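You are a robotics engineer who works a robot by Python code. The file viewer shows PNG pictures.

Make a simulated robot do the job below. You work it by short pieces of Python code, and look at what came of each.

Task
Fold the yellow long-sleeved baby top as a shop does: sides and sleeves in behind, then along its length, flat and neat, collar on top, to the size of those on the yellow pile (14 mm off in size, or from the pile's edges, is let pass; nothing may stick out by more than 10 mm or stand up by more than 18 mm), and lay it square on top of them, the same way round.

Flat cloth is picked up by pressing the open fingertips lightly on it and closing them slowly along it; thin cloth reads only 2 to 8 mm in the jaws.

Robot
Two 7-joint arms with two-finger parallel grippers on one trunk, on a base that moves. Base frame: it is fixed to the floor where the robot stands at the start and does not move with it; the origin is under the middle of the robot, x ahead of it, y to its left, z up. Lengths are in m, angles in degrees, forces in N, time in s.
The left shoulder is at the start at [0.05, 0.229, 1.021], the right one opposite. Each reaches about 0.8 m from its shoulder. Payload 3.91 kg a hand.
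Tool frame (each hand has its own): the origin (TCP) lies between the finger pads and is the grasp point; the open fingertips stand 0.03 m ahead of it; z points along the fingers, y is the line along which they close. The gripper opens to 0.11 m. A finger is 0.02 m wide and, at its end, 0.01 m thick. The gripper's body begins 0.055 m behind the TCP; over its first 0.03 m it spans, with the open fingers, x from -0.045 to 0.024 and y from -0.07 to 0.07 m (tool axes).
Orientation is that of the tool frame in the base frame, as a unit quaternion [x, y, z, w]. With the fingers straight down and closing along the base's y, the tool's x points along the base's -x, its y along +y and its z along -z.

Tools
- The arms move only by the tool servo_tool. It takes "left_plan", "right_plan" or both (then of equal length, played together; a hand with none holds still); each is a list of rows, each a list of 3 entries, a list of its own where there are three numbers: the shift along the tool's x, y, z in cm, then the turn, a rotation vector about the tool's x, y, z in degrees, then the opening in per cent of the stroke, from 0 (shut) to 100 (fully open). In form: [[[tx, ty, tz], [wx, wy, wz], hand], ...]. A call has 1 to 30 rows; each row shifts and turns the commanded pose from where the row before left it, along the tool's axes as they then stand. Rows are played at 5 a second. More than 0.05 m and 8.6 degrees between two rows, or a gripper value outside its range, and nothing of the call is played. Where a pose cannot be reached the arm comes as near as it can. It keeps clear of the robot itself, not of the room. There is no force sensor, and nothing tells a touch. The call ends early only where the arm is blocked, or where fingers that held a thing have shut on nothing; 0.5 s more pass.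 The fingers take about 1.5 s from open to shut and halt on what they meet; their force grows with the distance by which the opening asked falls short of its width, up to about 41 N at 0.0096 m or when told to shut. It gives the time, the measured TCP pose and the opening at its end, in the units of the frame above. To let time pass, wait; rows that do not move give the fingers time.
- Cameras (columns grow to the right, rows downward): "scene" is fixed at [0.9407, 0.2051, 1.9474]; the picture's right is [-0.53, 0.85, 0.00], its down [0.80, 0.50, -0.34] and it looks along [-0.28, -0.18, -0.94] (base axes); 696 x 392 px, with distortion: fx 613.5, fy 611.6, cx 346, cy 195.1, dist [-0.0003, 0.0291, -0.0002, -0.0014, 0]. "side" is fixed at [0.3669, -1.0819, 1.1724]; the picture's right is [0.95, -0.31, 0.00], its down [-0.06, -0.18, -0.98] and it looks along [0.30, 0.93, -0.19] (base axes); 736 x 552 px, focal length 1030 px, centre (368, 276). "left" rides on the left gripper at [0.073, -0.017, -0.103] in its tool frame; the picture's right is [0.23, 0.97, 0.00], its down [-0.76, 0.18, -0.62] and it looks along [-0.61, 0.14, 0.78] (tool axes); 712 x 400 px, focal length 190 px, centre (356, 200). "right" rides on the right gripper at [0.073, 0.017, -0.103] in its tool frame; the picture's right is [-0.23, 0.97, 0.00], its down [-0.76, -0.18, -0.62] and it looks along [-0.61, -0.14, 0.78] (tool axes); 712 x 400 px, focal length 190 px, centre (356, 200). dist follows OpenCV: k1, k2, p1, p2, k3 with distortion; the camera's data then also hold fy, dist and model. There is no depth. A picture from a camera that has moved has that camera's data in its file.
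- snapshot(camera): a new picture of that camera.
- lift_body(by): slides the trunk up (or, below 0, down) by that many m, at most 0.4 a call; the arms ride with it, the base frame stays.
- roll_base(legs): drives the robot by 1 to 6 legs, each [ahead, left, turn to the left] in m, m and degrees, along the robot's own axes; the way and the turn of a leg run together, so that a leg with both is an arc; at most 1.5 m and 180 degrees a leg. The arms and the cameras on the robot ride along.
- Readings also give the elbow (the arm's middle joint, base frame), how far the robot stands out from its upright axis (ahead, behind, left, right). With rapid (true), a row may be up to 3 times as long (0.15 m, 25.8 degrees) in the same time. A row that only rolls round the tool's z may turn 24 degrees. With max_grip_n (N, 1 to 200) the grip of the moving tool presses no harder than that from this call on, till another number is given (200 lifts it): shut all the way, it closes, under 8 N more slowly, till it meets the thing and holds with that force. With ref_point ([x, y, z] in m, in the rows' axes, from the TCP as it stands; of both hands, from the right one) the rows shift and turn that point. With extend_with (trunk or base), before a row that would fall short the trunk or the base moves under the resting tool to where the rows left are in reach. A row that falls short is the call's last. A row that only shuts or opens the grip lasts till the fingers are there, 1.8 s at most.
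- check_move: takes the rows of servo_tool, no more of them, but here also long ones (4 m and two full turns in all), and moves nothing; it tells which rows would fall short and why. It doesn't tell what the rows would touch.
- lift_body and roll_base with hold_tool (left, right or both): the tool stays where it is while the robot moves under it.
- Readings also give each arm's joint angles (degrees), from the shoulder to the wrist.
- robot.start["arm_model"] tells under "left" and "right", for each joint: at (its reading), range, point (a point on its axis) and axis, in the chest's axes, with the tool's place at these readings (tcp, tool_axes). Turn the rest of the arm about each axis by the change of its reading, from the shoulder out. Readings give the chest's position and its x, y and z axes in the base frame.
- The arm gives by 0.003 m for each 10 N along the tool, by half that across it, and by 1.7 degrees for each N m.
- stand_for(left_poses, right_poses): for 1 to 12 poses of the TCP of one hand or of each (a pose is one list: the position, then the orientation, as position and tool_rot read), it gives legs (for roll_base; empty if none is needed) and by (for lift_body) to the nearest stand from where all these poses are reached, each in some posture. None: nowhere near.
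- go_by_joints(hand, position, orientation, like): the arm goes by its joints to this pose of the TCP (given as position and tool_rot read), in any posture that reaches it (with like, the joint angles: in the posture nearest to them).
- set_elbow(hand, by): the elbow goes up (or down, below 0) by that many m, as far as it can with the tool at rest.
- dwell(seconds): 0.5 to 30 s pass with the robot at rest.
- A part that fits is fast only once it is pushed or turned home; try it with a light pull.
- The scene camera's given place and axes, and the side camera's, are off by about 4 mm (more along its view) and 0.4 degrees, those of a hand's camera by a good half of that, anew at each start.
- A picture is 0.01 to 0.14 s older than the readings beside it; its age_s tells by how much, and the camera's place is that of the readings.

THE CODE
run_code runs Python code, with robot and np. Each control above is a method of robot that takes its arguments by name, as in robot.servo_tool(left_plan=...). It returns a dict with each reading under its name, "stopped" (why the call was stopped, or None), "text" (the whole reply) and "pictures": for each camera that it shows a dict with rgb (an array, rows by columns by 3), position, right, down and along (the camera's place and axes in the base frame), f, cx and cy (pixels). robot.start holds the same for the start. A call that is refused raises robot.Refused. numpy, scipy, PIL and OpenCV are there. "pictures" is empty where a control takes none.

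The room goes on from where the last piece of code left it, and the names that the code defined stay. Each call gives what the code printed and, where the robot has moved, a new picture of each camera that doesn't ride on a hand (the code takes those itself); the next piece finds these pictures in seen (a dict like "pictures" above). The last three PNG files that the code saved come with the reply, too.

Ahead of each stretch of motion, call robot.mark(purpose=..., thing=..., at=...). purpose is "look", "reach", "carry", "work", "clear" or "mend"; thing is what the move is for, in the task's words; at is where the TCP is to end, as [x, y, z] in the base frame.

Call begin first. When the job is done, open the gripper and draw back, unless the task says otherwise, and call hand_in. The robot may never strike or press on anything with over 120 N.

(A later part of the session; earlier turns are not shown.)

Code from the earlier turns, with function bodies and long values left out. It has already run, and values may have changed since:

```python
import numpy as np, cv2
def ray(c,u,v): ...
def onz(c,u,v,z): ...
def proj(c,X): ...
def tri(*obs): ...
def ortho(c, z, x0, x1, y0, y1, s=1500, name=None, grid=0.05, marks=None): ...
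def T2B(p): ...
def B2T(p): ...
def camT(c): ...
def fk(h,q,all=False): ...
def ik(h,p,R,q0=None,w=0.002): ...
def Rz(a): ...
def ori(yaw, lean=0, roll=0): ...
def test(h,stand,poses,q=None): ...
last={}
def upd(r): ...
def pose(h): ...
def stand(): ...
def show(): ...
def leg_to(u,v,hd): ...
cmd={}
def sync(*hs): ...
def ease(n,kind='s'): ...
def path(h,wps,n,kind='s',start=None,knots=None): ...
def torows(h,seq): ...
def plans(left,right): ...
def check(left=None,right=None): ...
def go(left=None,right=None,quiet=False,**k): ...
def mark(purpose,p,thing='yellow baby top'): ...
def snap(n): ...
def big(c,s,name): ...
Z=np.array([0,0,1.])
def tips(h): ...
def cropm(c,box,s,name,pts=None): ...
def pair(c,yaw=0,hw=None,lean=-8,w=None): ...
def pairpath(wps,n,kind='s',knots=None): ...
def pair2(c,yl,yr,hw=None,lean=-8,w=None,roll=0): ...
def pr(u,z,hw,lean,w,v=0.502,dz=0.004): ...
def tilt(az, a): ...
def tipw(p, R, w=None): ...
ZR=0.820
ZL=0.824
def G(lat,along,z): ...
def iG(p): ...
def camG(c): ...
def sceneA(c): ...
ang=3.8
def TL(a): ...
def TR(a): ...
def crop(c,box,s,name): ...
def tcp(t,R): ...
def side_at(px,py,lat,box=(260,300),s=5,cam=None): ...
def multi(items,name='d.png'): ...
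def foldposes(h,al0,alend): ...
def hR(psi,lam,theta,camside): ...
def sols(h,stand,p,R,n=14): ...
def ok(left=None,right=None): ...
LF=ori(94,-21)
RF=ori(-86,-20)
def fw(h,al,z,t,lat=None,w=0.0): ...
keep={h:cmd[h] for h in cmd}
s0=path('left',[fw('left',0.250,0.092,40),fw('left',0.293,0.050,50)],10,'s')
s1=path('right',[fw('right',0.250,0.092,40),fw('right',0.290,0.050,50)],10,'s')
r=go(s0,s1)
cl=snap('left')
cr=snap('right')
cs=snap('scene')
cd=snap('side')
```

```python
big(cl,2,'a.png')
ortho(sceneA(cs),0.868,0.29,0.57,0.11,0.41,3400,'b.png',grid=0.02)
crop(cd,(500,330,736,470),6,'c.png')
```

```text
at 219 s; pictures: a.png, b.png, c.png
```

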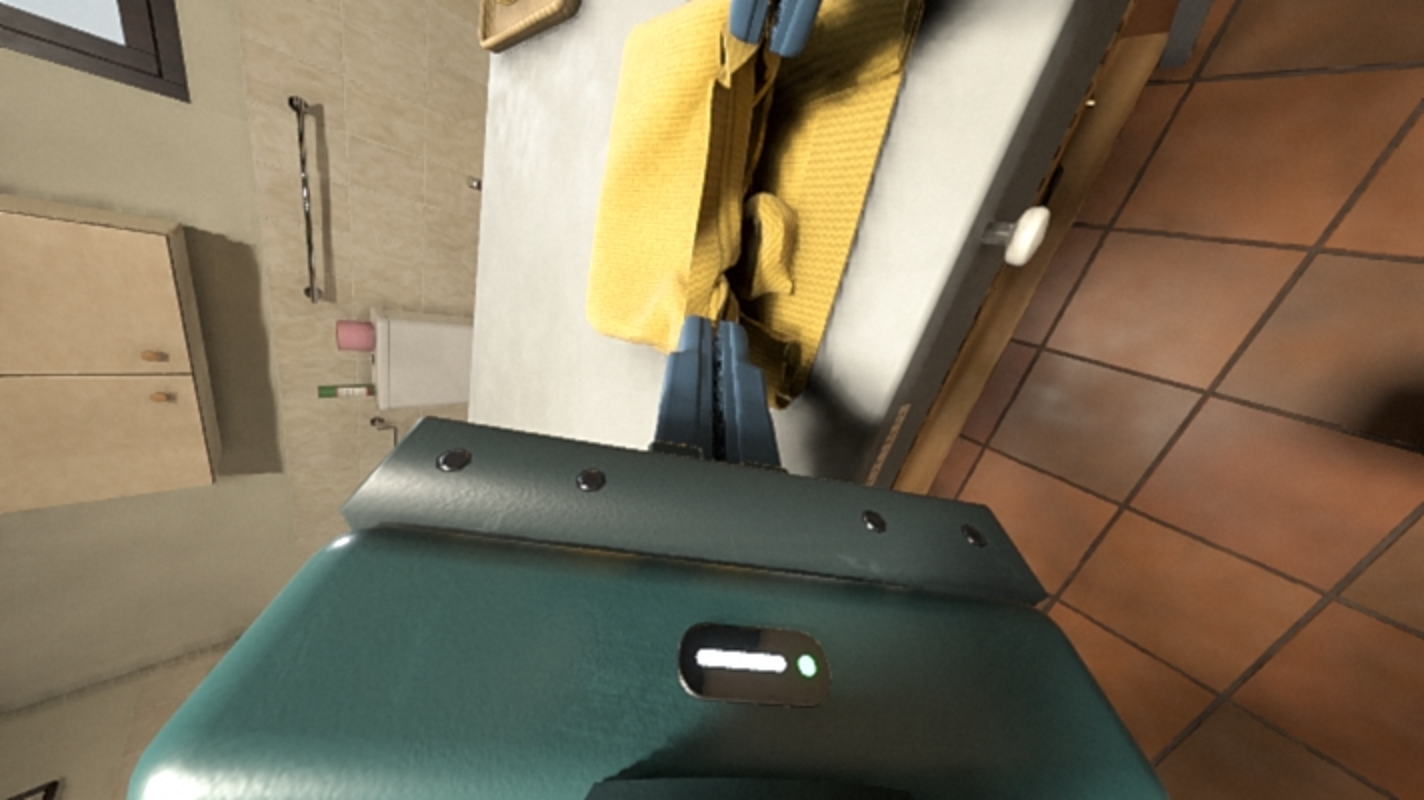

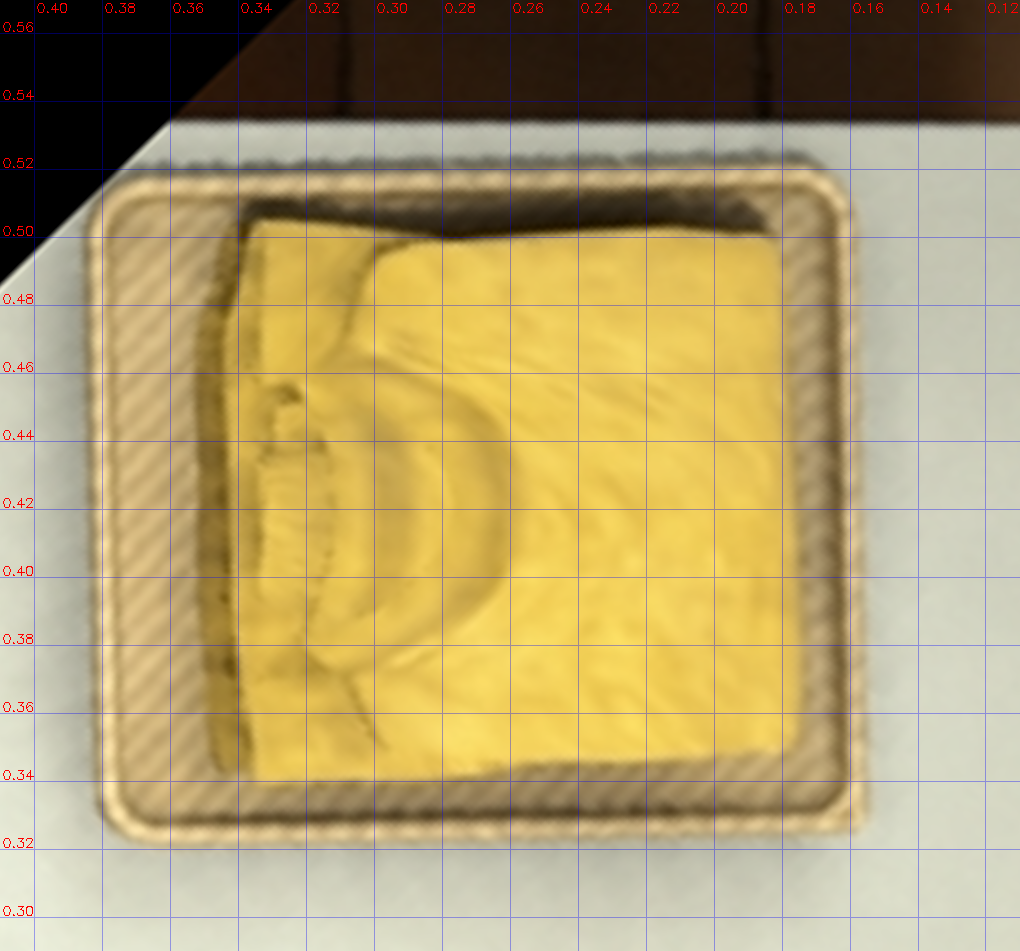

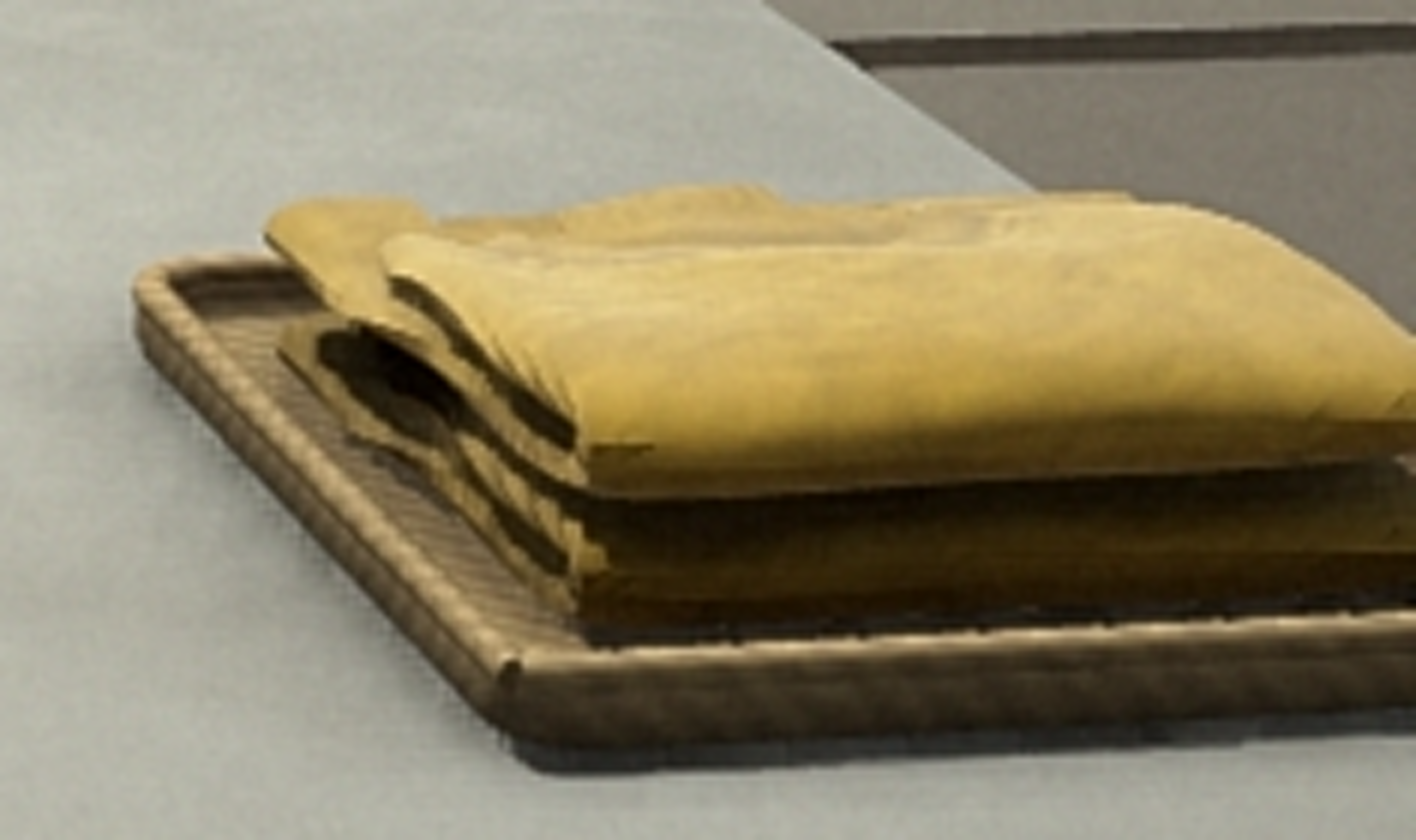

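```python
print('knob',tri((cr,415/2,338/2),(cl,1027/2,236/2)))
s0=path('left',[fw('left',0.286,0.048,52,0.054),fw('left',0.287,0.036,55,0.055)],7,'s')
s1=path('right',[fw('right',0.272,0.048,52,-0.052),fw('right',0.273,0.035,55,-0.051)],7,'s')
ok(s0,s1); r=go(s0,s1); show()
cl=snap('left'); cr=snap('right'); cs=snap('scene'); cd=snap('side')
crop(cd,(200,260,500,420),5,'a.png')
ortho(camG(sceneA(cs)),0.84,-0.40,-0.08,-0.16,0.16,3000,'b.png',grid=0.02); big(cr,2,'c.png')
```

```text
knob (array([0.00431525, 0.46599406, 0.72376373]), [0.004882857502465815, 0.00488285750246578])
left off mm [ 0.2 -0.3  0.4] deg 0.3 w 0.002
right off mm [-0.5  0.3  0.2] deg 0.4 w 0.0032
t 223.8 stopped None stand [-0.482  0.343 -0.3    1.106]
left [0.0496 0.5623 0.8764] z [ 0.784 -0.31  -0.537] y [-0.575 -0.039 -0.817] w 0.002 [83.4, 64.2, -107.4, 116.1, -163.1, 32.7, -0.9]
right [0.0692 0.4369 0.8714] z [ 0.74   0.394 -0.545] y [0.577 0.044 0.816] w 0.0032 [82.1, 9.5, -104.6, 90.7, -158.6, 52.4, 8.0]
at 224 s; pictures: scene, side, a.png, b.png, c.png
```

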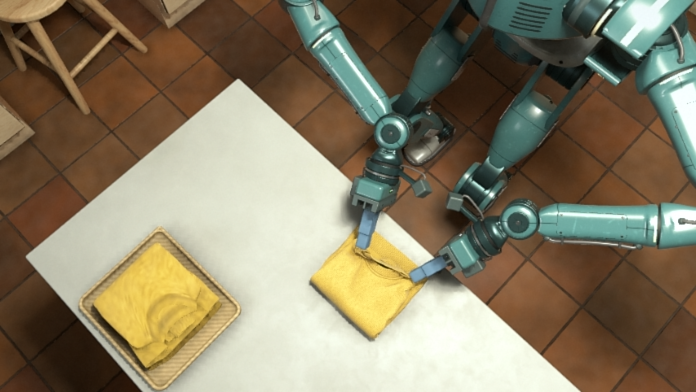

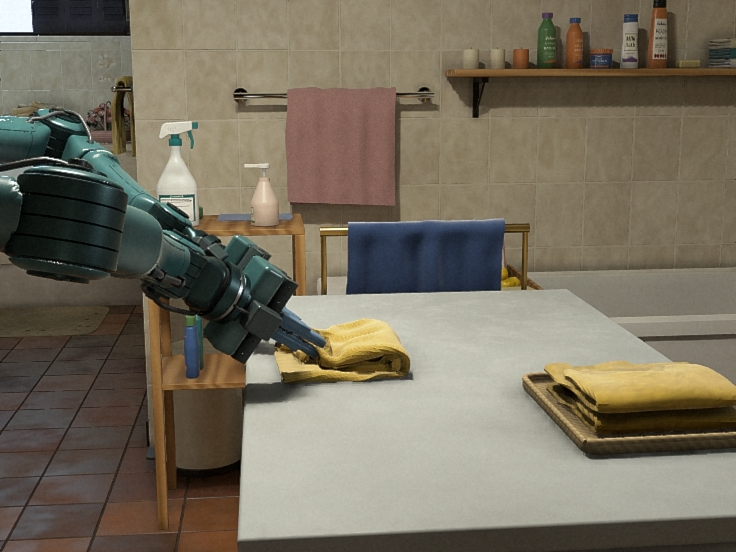

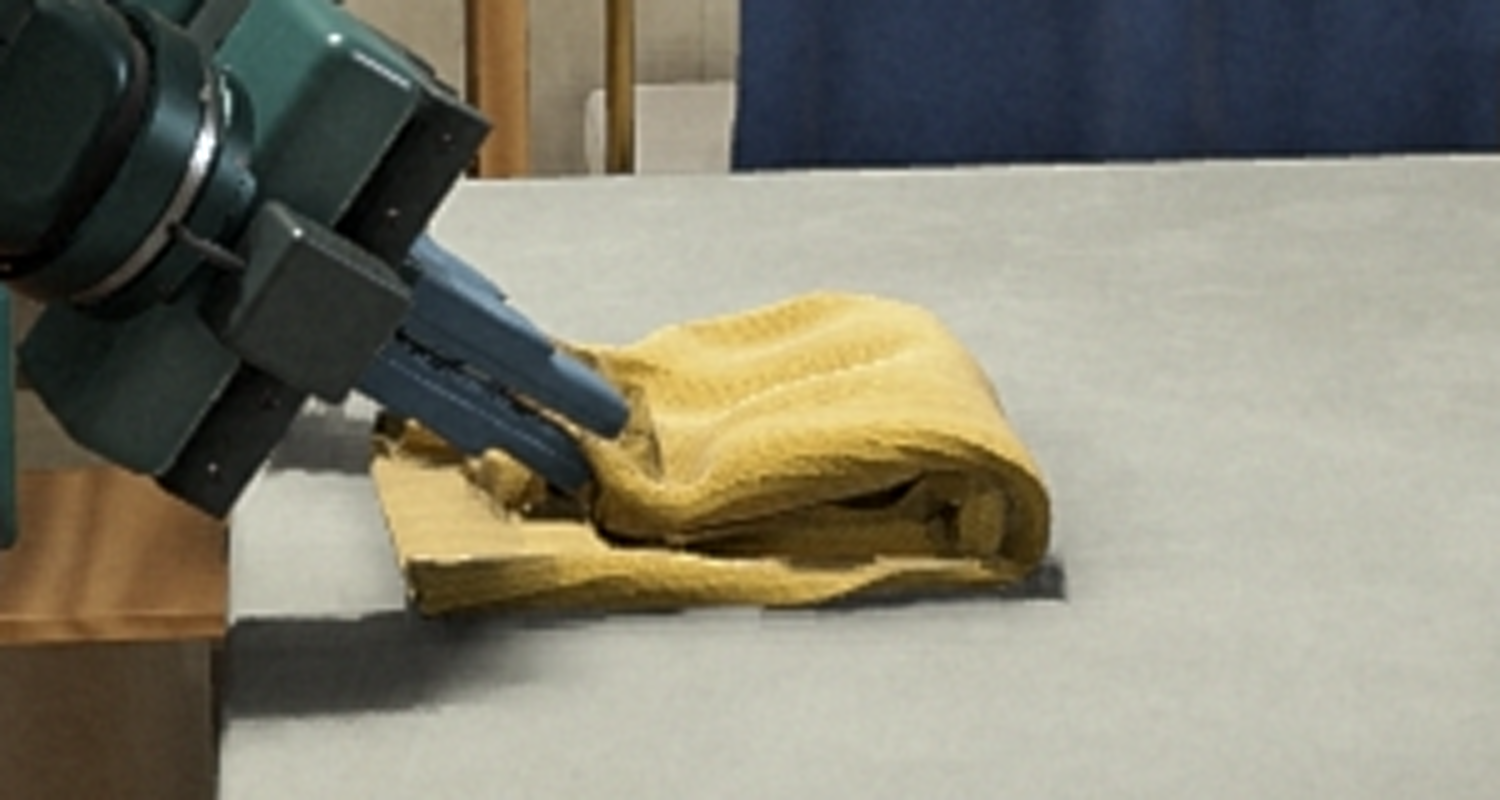

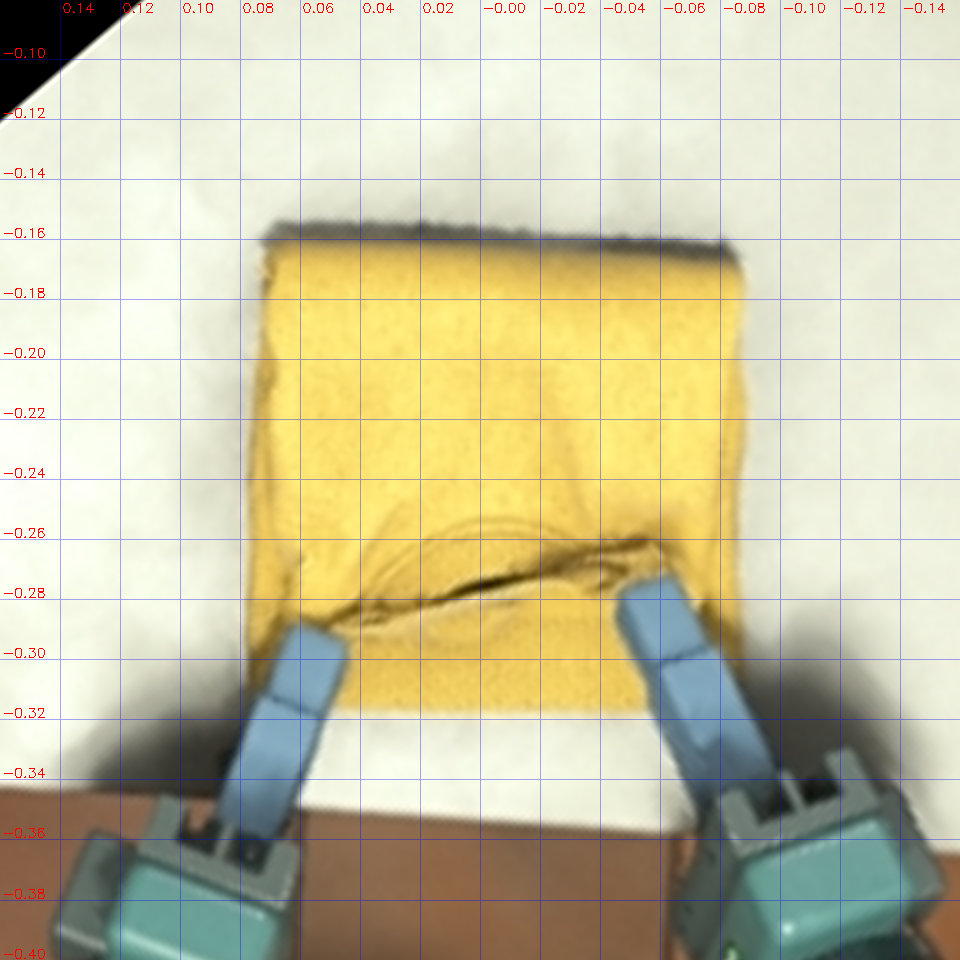

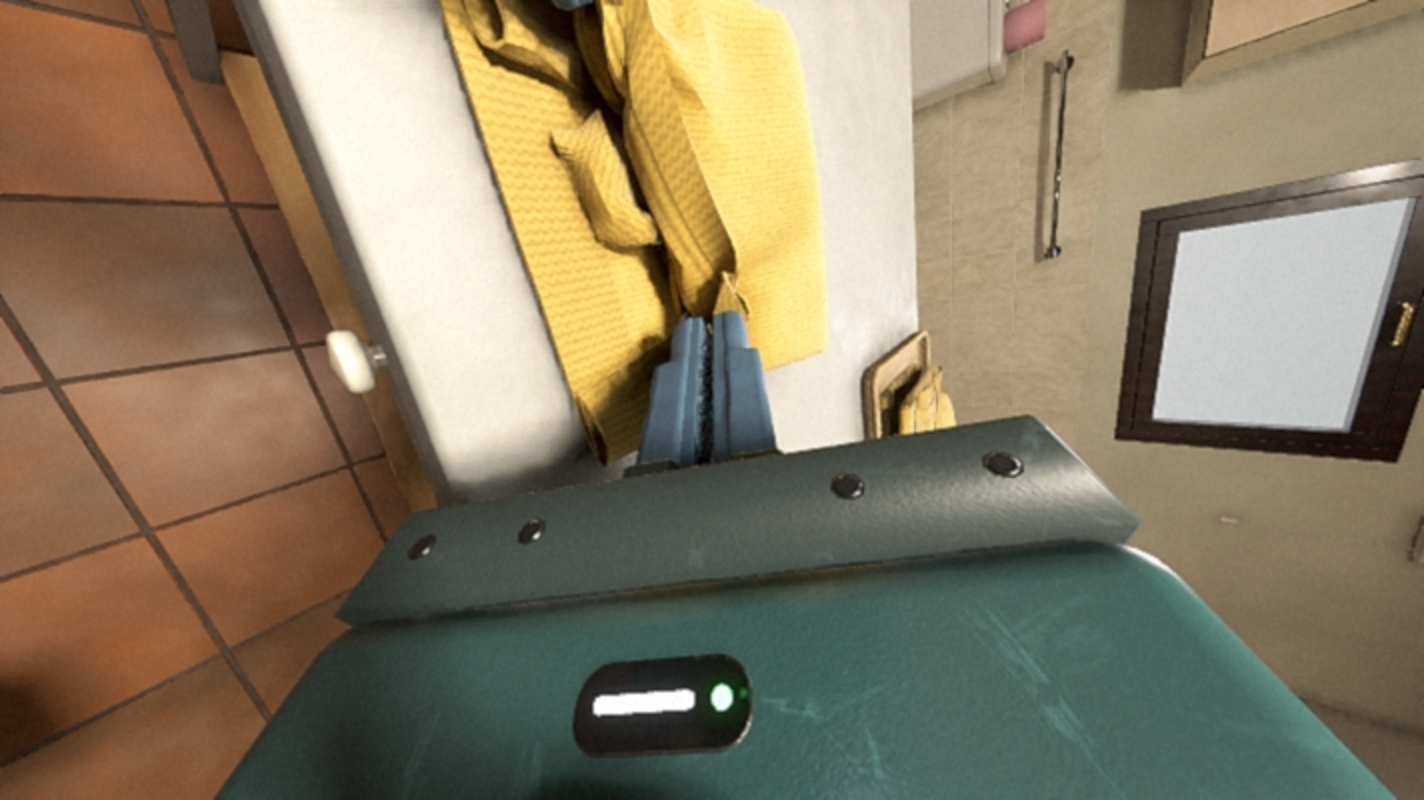

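```python
s0=path('left',[fw('left',0.262,0.078,45,0.055),fw('left',0.208,0.114,32,0.055)],8,'s')
s1=path('right',[fw('right',0.250,0.078,45,-0.051),fw('right',0.194,0.114,32,-0.051)],8,'s')
s0+=path('left',[fw('left',0.254,0.084,43,0.055),fw('left',0.284,0.042,52,0.055)],10,'s',start=s0[-1])
s1+=path('right',[fw('right',0.241,0.084,43,-0.051),fw('right',0.272,0.042,52,-0.051)],10,'s',start=s1[-1])
ok(s0,s1); mark('mend',s1[-1][0],'collar half of the yellow baby top'); r=go(s0,s1); show()
cl=snap('left'); cr=snap('right'); cs=snap('scene'); cd=snap('side')
crop(cd,(200,260,500,420),5,'a.png')
ortho(camG(sceneA(cs)),0.84,-0.40,-0.08,-0.16,0.16,3000,'b.png',grid=0.02); big(cr,2,'c.png')
```

```text
left off mm [-0.5 -0.3  0.9] deg 0.2 w 0.002
right off mm [-0.3  0.5 -0.3] deg 0.3 w 0.0032
t 227.8 stopped None stand [-0.482  0.343 -0.3    1.106]
left [0.0527 0.5626 0.8841] z [ 0.759 -0.31  -0.572] y [-0.613 -0.047 -0.788] w 0.002 [89.0, 63.4, -111.1, 115.5, -155.1, 32.2, -4.0]
right [0.0712 0.4372 0.8791] z [ 0.715  0.392 -0.579] y [0.612 0.048 0.789] w 0.0032 [85.3, 9.1, -105.7, 90.1, -152.3, 50.9, 7.2]
at 228 s; pictures: scene, side, a.png, b.png, c.png
```

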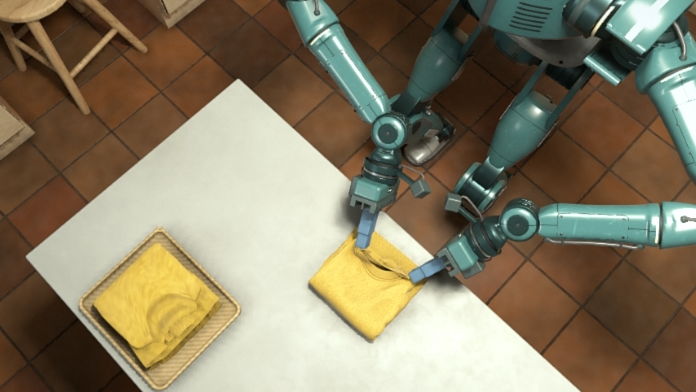

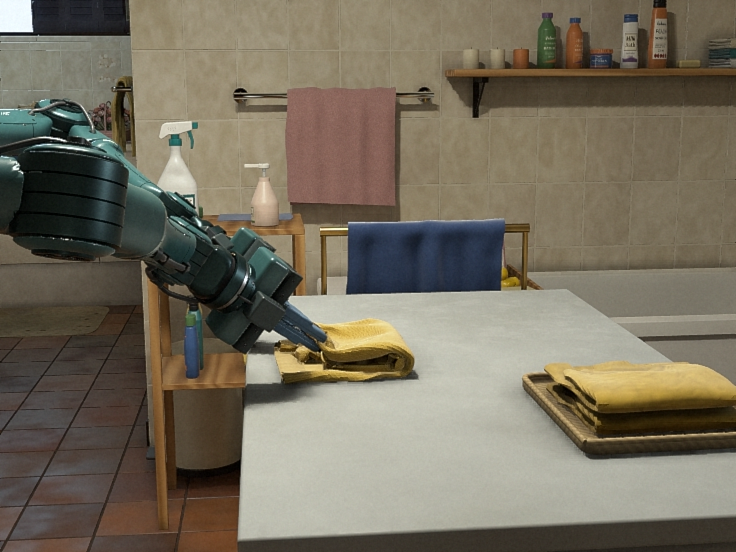

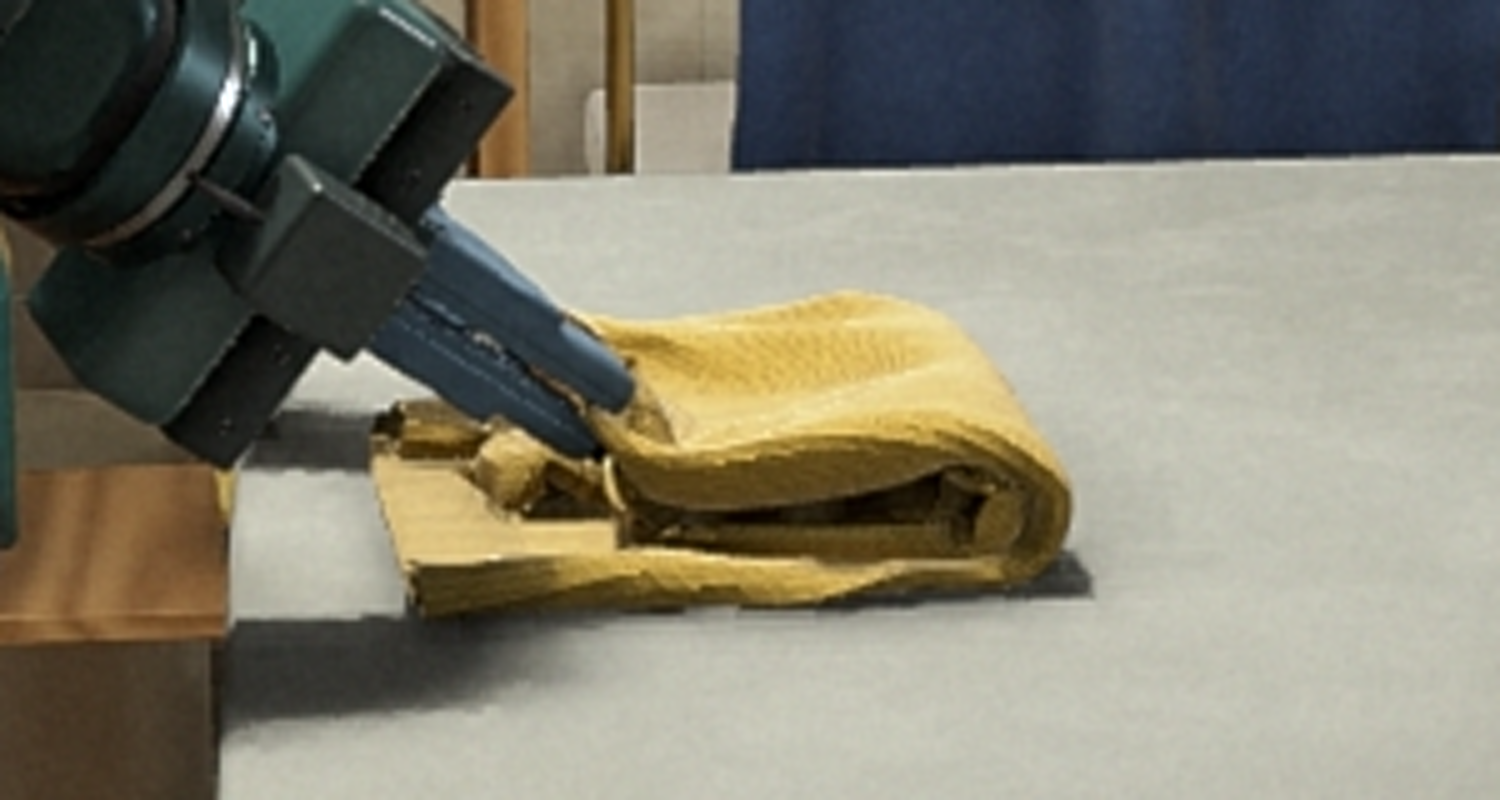

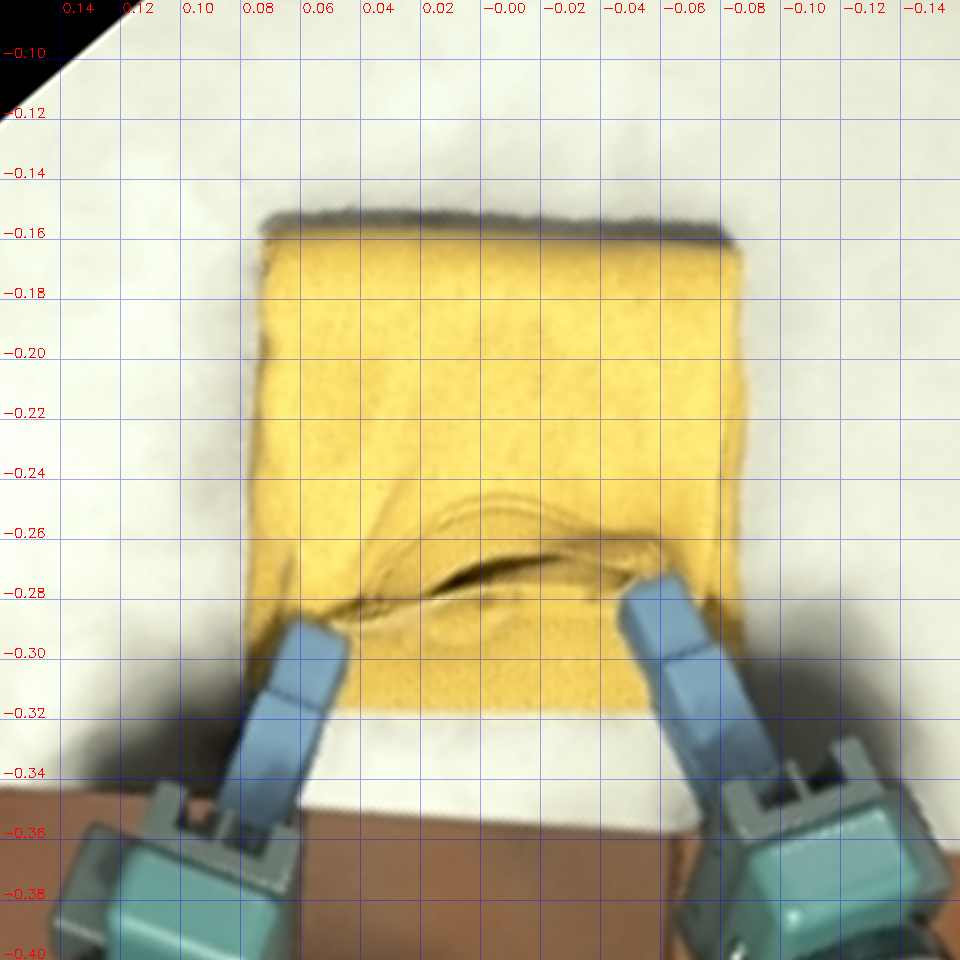

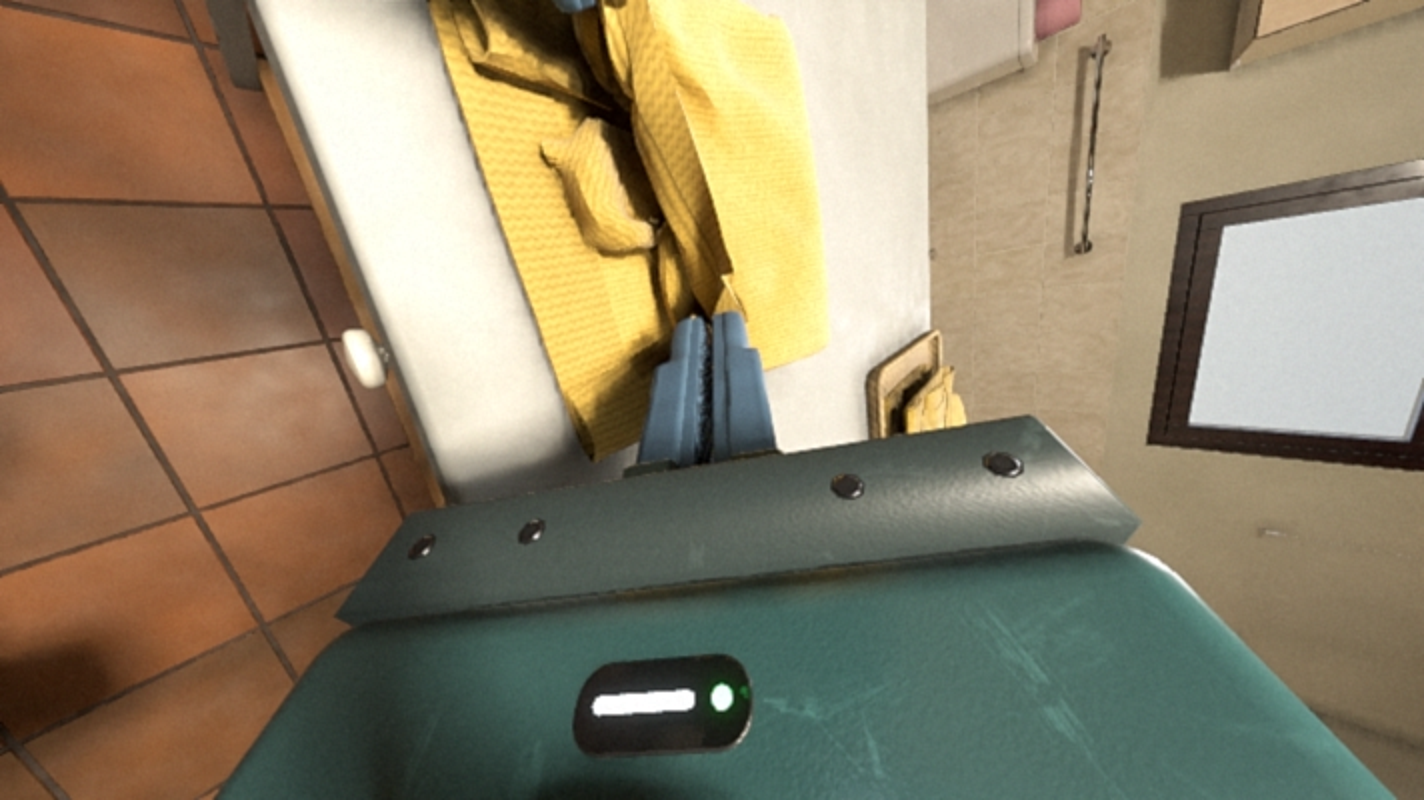

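```python
s0=path('left',[fw('left',0.287,0.039,52,0.054)],3,'s'); s1=path('right',[fw('right',0.280,0.039,52,-0.052)],3,'s')
back=G(0,1,0)-G(0,0,0)
def rel(h,s):
    p,R,_=s[-1]; dn=R[:,1]*(1 if R[2,1]<0 else -1)
    s=s+path(h,[(p+dn*0.005+back*0.002,R,0.015)],4,'l',start=s[-1])
    p=s[-1][0]
    s=s+path(h,[(p+back*0.022+Z*0.008,R,0.016),(p+back*0.045+Z*0.05,tilt(ang,-8)@R,0.016)],8,'s',start=s[-1])
    return s
s0=rel('left',s0); s1=rel('right',s1)
ok(s0,s1); mark('clear',s1[-1][0],'shoulders of the yellow baby top'); r=go(s0,s1); show()
cl=snap('left'); cr=snap('right'); cs=snap('scene'); cd=snap('side')
crop(cd,(200,260,500,420),5,'a.png')
ortho(camG(sceneA(cs)),0.845,-0.40,-0.08,-0.16,0.16,3000,'b.png',grid=0.02); big(cr,2,'c.png')
```

```text
left off mm [-1.1 -0.4 -0.2] deg 0.4 w 0.0148
right off mm [-0.8  0.6  0.3] deg 0.2 w 0.0153
t 231.6 stopped None stand [-0.482  0.343 -0.3    1.106]
left [-8.000e-04  5.579e-01  9.261e-01] z [ 0.667 -0.314 -0.675] y [-0.722 -0.052 -0.69 ] w 0.0148 [101.6, 69.1, -114.2, 126.8, -132.2, 40.6, -15.8]
right [0.0129 0.4325 0.9227] z [ 0.627  0.384 -0.678] y [0.719 0.049 0.693] w 0.0153 [91.5, 12.1, -101.5, 102.8, -137.8, 59.7, 6.0]
at 232 s; pictures: scene, side, a.png, b.png, c.png
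```

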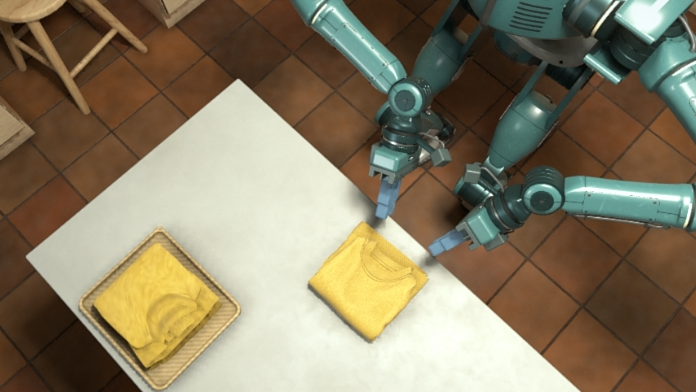

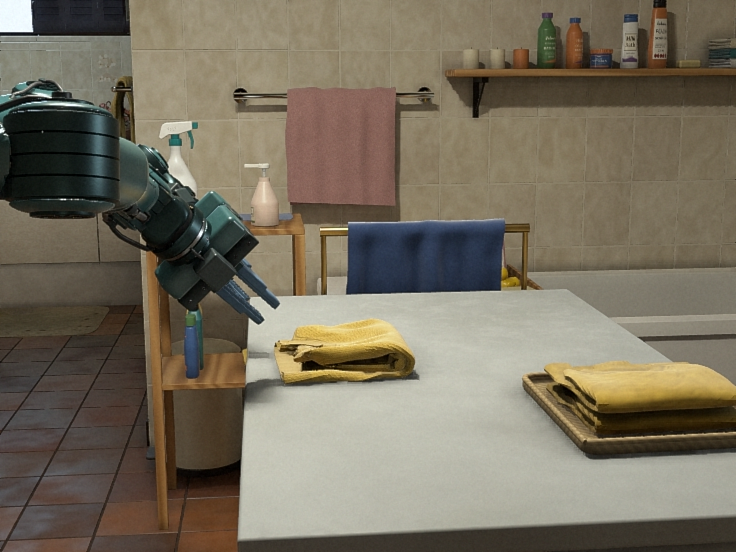

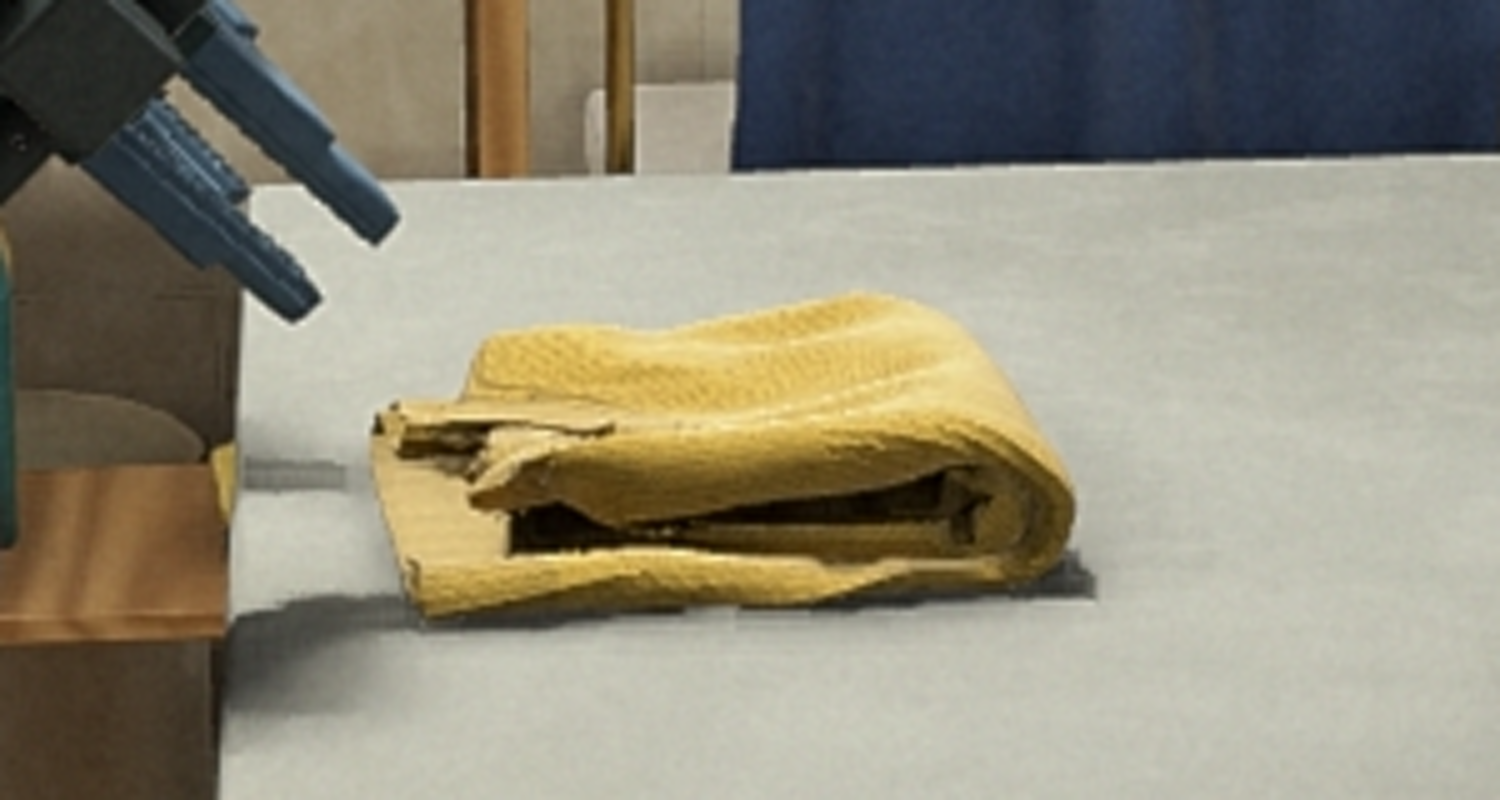

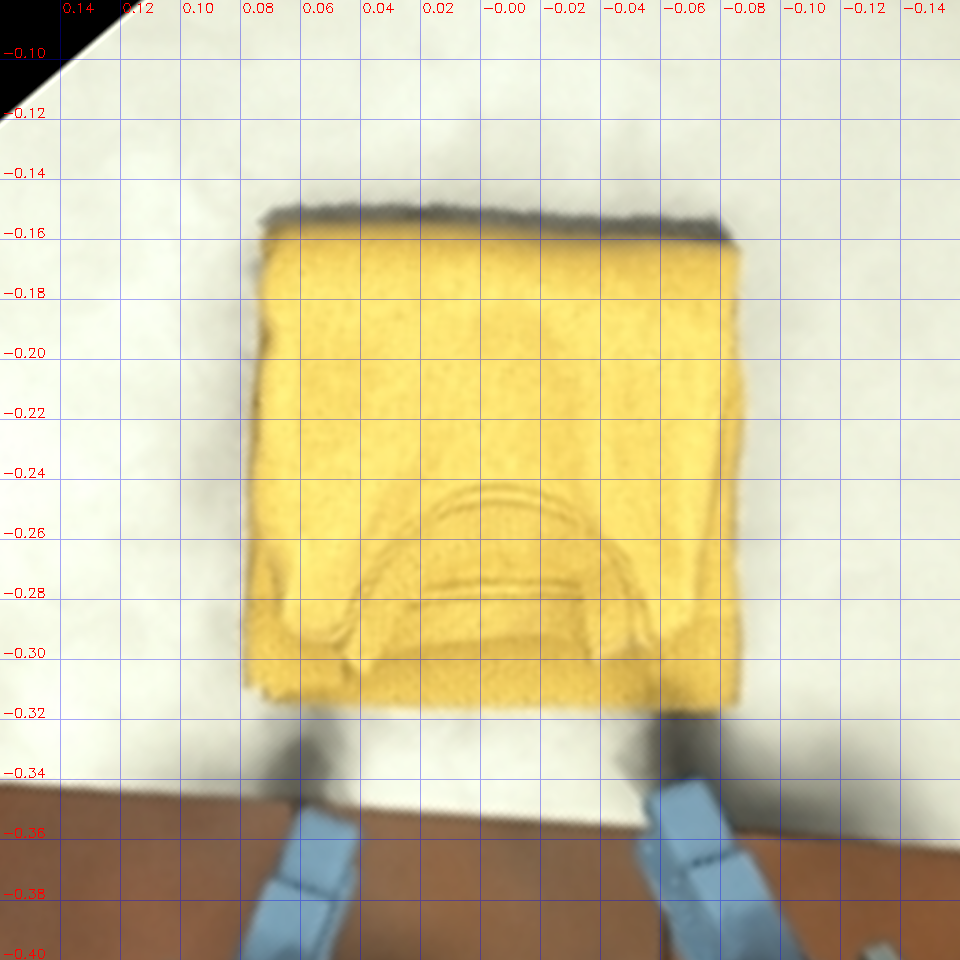

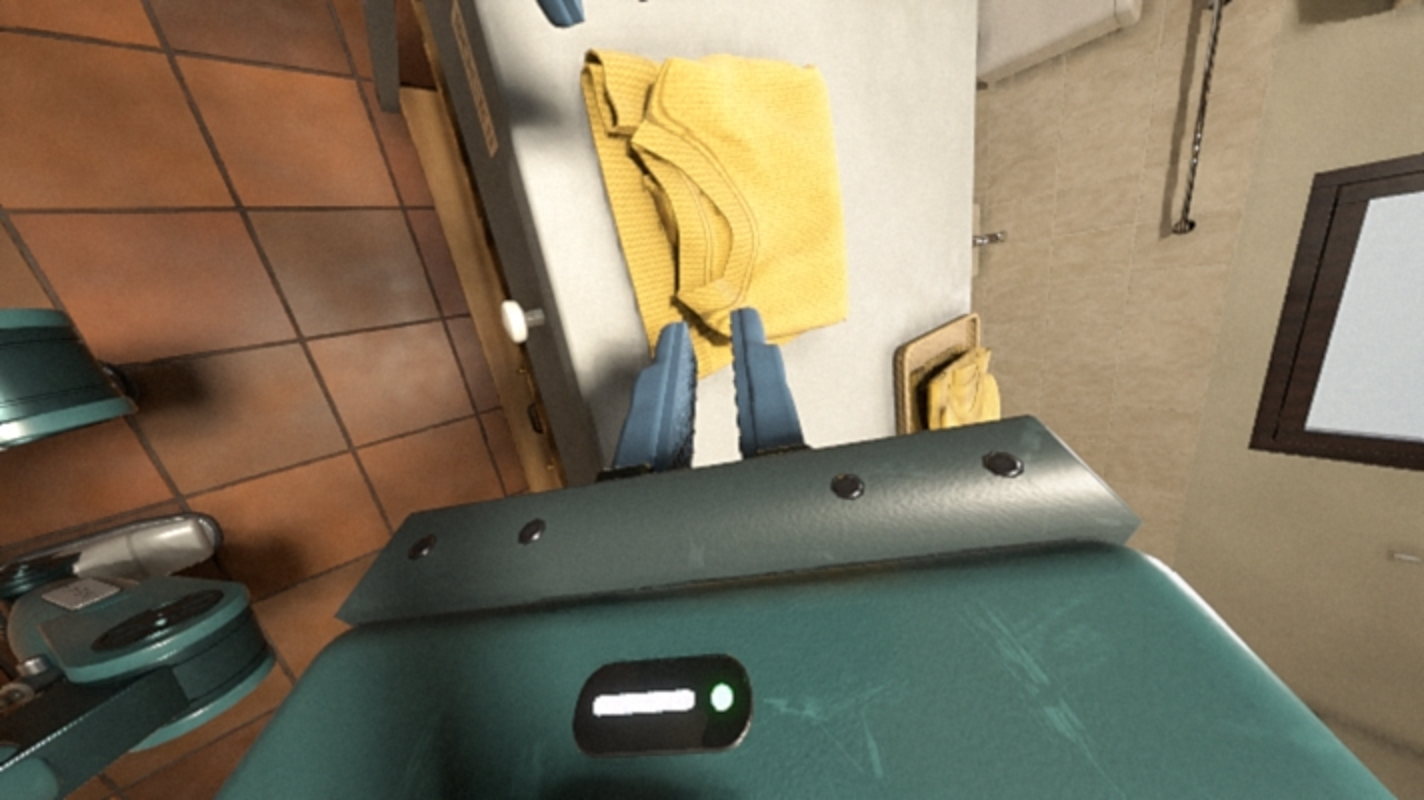

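```python
def warp(c,X):
    uv=proj(c,X.reshape(-1,3)).astype(np.float32).reshape(X.shape[:2]+(2,))
    g=cv2.cvtColor(np.array(c['rgb']),cv2.COLOR_RGB2GRAY).astype(np.float32)
    return cv2.remap(g,uv[...,0],uv[...,1],cv2.INTER_CUBIC,borderValue=0)
def hmap(c1,c2,u0,u1,v0,v1,z0,z1,res=0.001,win=15,dz=0.001):
    U,V=np.meshgrid(np.arange(u1,u0,-res),np.arange(v1,v0,-res),indexing='ij'); zs=np.arange(z0,z1,dz); S=[]
    for z in zs:
        X=np.dstack([U,V,np.full_like(U,z)]); a=warp(c1,X); b=warp(c2,X)
        a-=cv2.GaussianBlur(a,(0,0),4); b-=cv2.GaussianBlur(b,(0,0),4)
        f=lambda x:cv2.GaussianBlur(x,(0,0),win/3)
        S.append(f(a*b)/np.sqrt(f(a*a)*f(b*b)+1e-2))
    S=np.array(S); return U,V,zs[S.argmax(0)],S.max(0)
U,V,H,Q=hmap(cl,cr,0.03,0.23,0.40,0.60,0.815,0.885,win=21)
np.set_printoptions(linewidth=200)
print('   v:',np.round(V[0,10::15]*1000).astype(int))
for i in range(10,200,12): print('u%3d'%(U[i,0]*1000),' '.join('%4d'%((H[i,j]-0.822)*1000) if Q[i,j]>0.45 else '   .' for j in range(10,200,15)))
for nm,px,py,lat in[('far top near fold',860,292,0.05),('far shoulder',520,325,0.06),('near top near fold',900,412,-0.07),('near shoulder',580,440,-0.065),('near fold bottom',1000,585,-0.085),('hem corner',425,615,-0.087)]:
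    print(nm,side_at(px,py,lat,box=(200,260)))
big(cl,2,'a.png')
```

```text
v: [590 575 560 545 530 515 500 485 470 455 440 425 410]
u220    .    .    .    .    .    .    .    .    .    .    .    .   61
u208    .    .    .    .    .    .    .    .    .    .    .    .    .
u195    .    .    .    .    .    .    .    .    .    .    .    .    .
u183    .    .    .    .    .    .    .    .    .    .    .    .    .
u171    .    .    .    .    .    .    .    .    .    .    .   44    .
u159    .    .    .    .    .    .    .    .    .    .    .   42    .
u147    .    .    .    .    .    .    .    .    .    .   43    .    .
u135    .    .    .    .    .    .    .    .    .    .    .   37   35
u123    .    .    .    .    .   -7    .    .    .    .    .    .   35
u111    .    .    .    .   -5   -7    .    .    .    .    .    .    .
u 99    .    .    .    .    .    .    .    .    .    .   -7    .    .
u 87    .    .    .    .    .    .    .    .    .    .    .    .    .
u 75    .    .    .    .    .    .    .    .    .    .    .    .    .
u 63    .    .    .    .    .    .    .    .    .    .    .    .   15
u 51    .    .    .    .    .    .    .    .    .    .    .    .   19
u 39    .    .    .    .    .    .    .    .    .    .    .    .    .
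far top near fold (array([0.05  , 0.1941]), np.float64(46.1))
far shoulder (array([0.06  , 0.2824]), np.float64(38.4))
near top near fold (array([-0.07  ,  0.2052]), np.float64(45.0))
near shoulder (array([-0.065 ,  0.2814]), np.float64(40.2))
near fold bottom (array([-0.085 ,  0.1837]), np.float64(5.5))
hem corner (array([-0.087 ,  0.3207]), np.float64(5.6))
at 232 s; pictures: a.png
```

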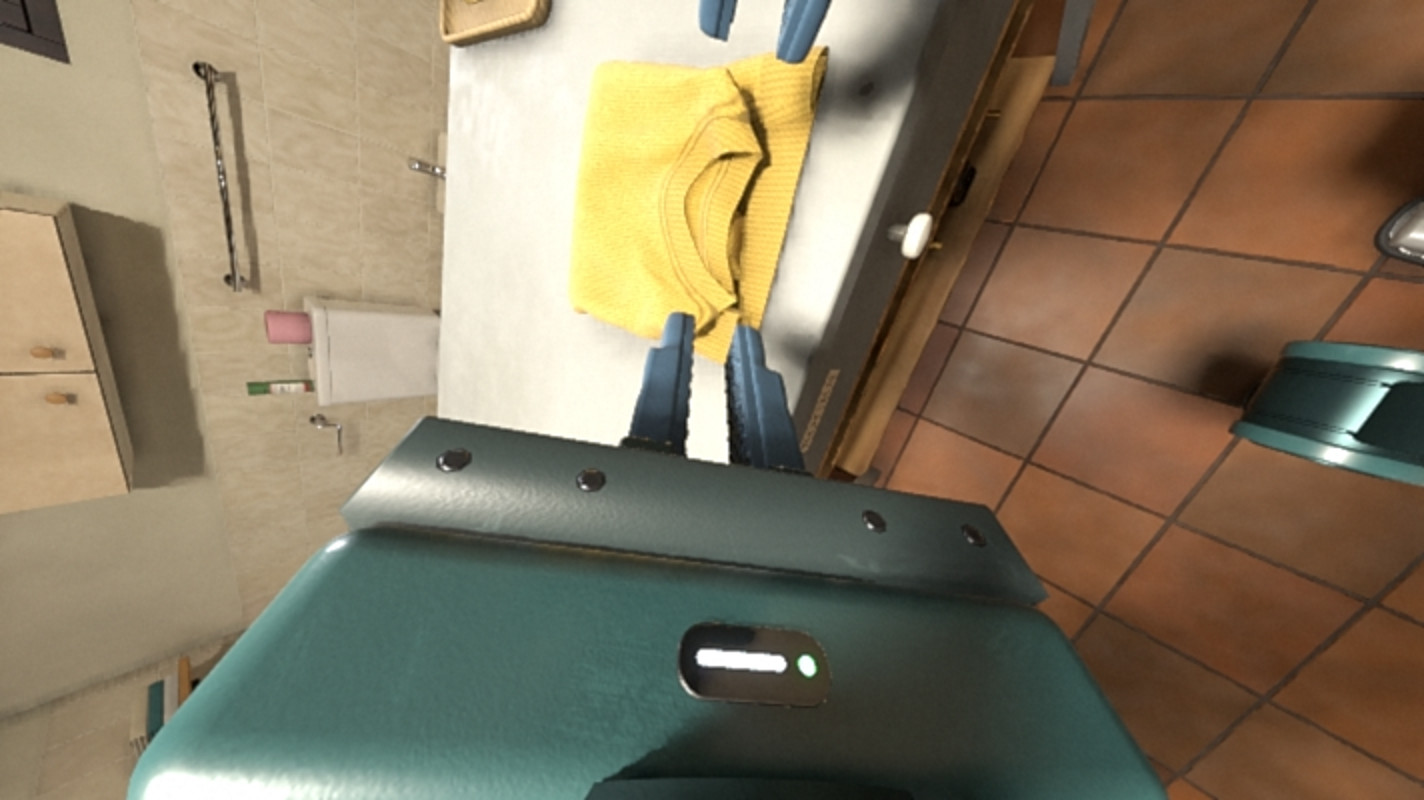

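```python
s0=path('left',[fw('left',0.27,0.085,38,0.052,0.006),fw('left',0.190,0.066,32,0.050),fw('left',0.178,0.040,31,0.050),fw('left',0.178,0.019,31,0.050)],15,'s')
s1=path('right',[fw('right',0.27,0.085,38,-0.060,0.006),fw('right',0.192,0.066,33,-0.060),fw('right',0.181,0.040,32,-0.060),fw('right',0.181,0.019,32,-0.060)],15,'s')
s0+=path('left',[fw('left',0.178,0.0175,31,0.050)],2,'l',start=s0[-1]); s1+=path('right',[fw('right',0.181,0.0175,32,-0.060)],2,'l',start=s1[-1])
ok(s0,s1); mark('work',s1[-1][0],'fold of the yellow baby top'); r=go(s0,s1); show()
cd=snap('side'); crop(cd,(200,260,500,420),5,'a.png')
s0=path('left',[fw('left',0.184,0.062,31,0.050)],5,'s'); s1=path('right',[fw('right',0.187,0.062,32,-0.060)],5,'s')
r=go(s0,s1)
cl=snap('left'); cr=snap('right'); cs=snap('scene'); cd=snap('side')
crop(cd,(200,260,500,420),5,'b.png')
ortho(camG(sceneA(cs)),0.845,-0.40,-0.08,-0.16,0.16,3000,'c.png',grid=0.02)
```

```text
left off mm [-0.7  0.1  0.5] deg 0.2 w 0.0
right off mm [-0.8  0.2  1.3] deg 0.4 w 0.0
t 235.5 stopped None stand [-0.482  0.343 -0.3    1.105]
left [0.1663 0.5655 0.866 ] z [ 0.504 -0.329 -0.799] y [-0.855 -0.059 -0.516] w 0.0 [91.8, 41.7, -109.9, 74.3, -81.8, 35.5, -61.4]
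right [0.1694 0.4345 0.8627] z [ 0.479  0.376 -0.793] y [0.843 0.056 0.535] w 0.0 [82.7, -3.3, -96.8, 46.6, -101.3, 44.0, -44.5]
left off mm [-0.8  0.8 -0.4] deg 0.3 w 0.0
right off mm [-0.8 -0.5 -0.2] deg 0.1 w 0.0
at 237 s; pictures: scene, side, a.png, b.png, c.png
```

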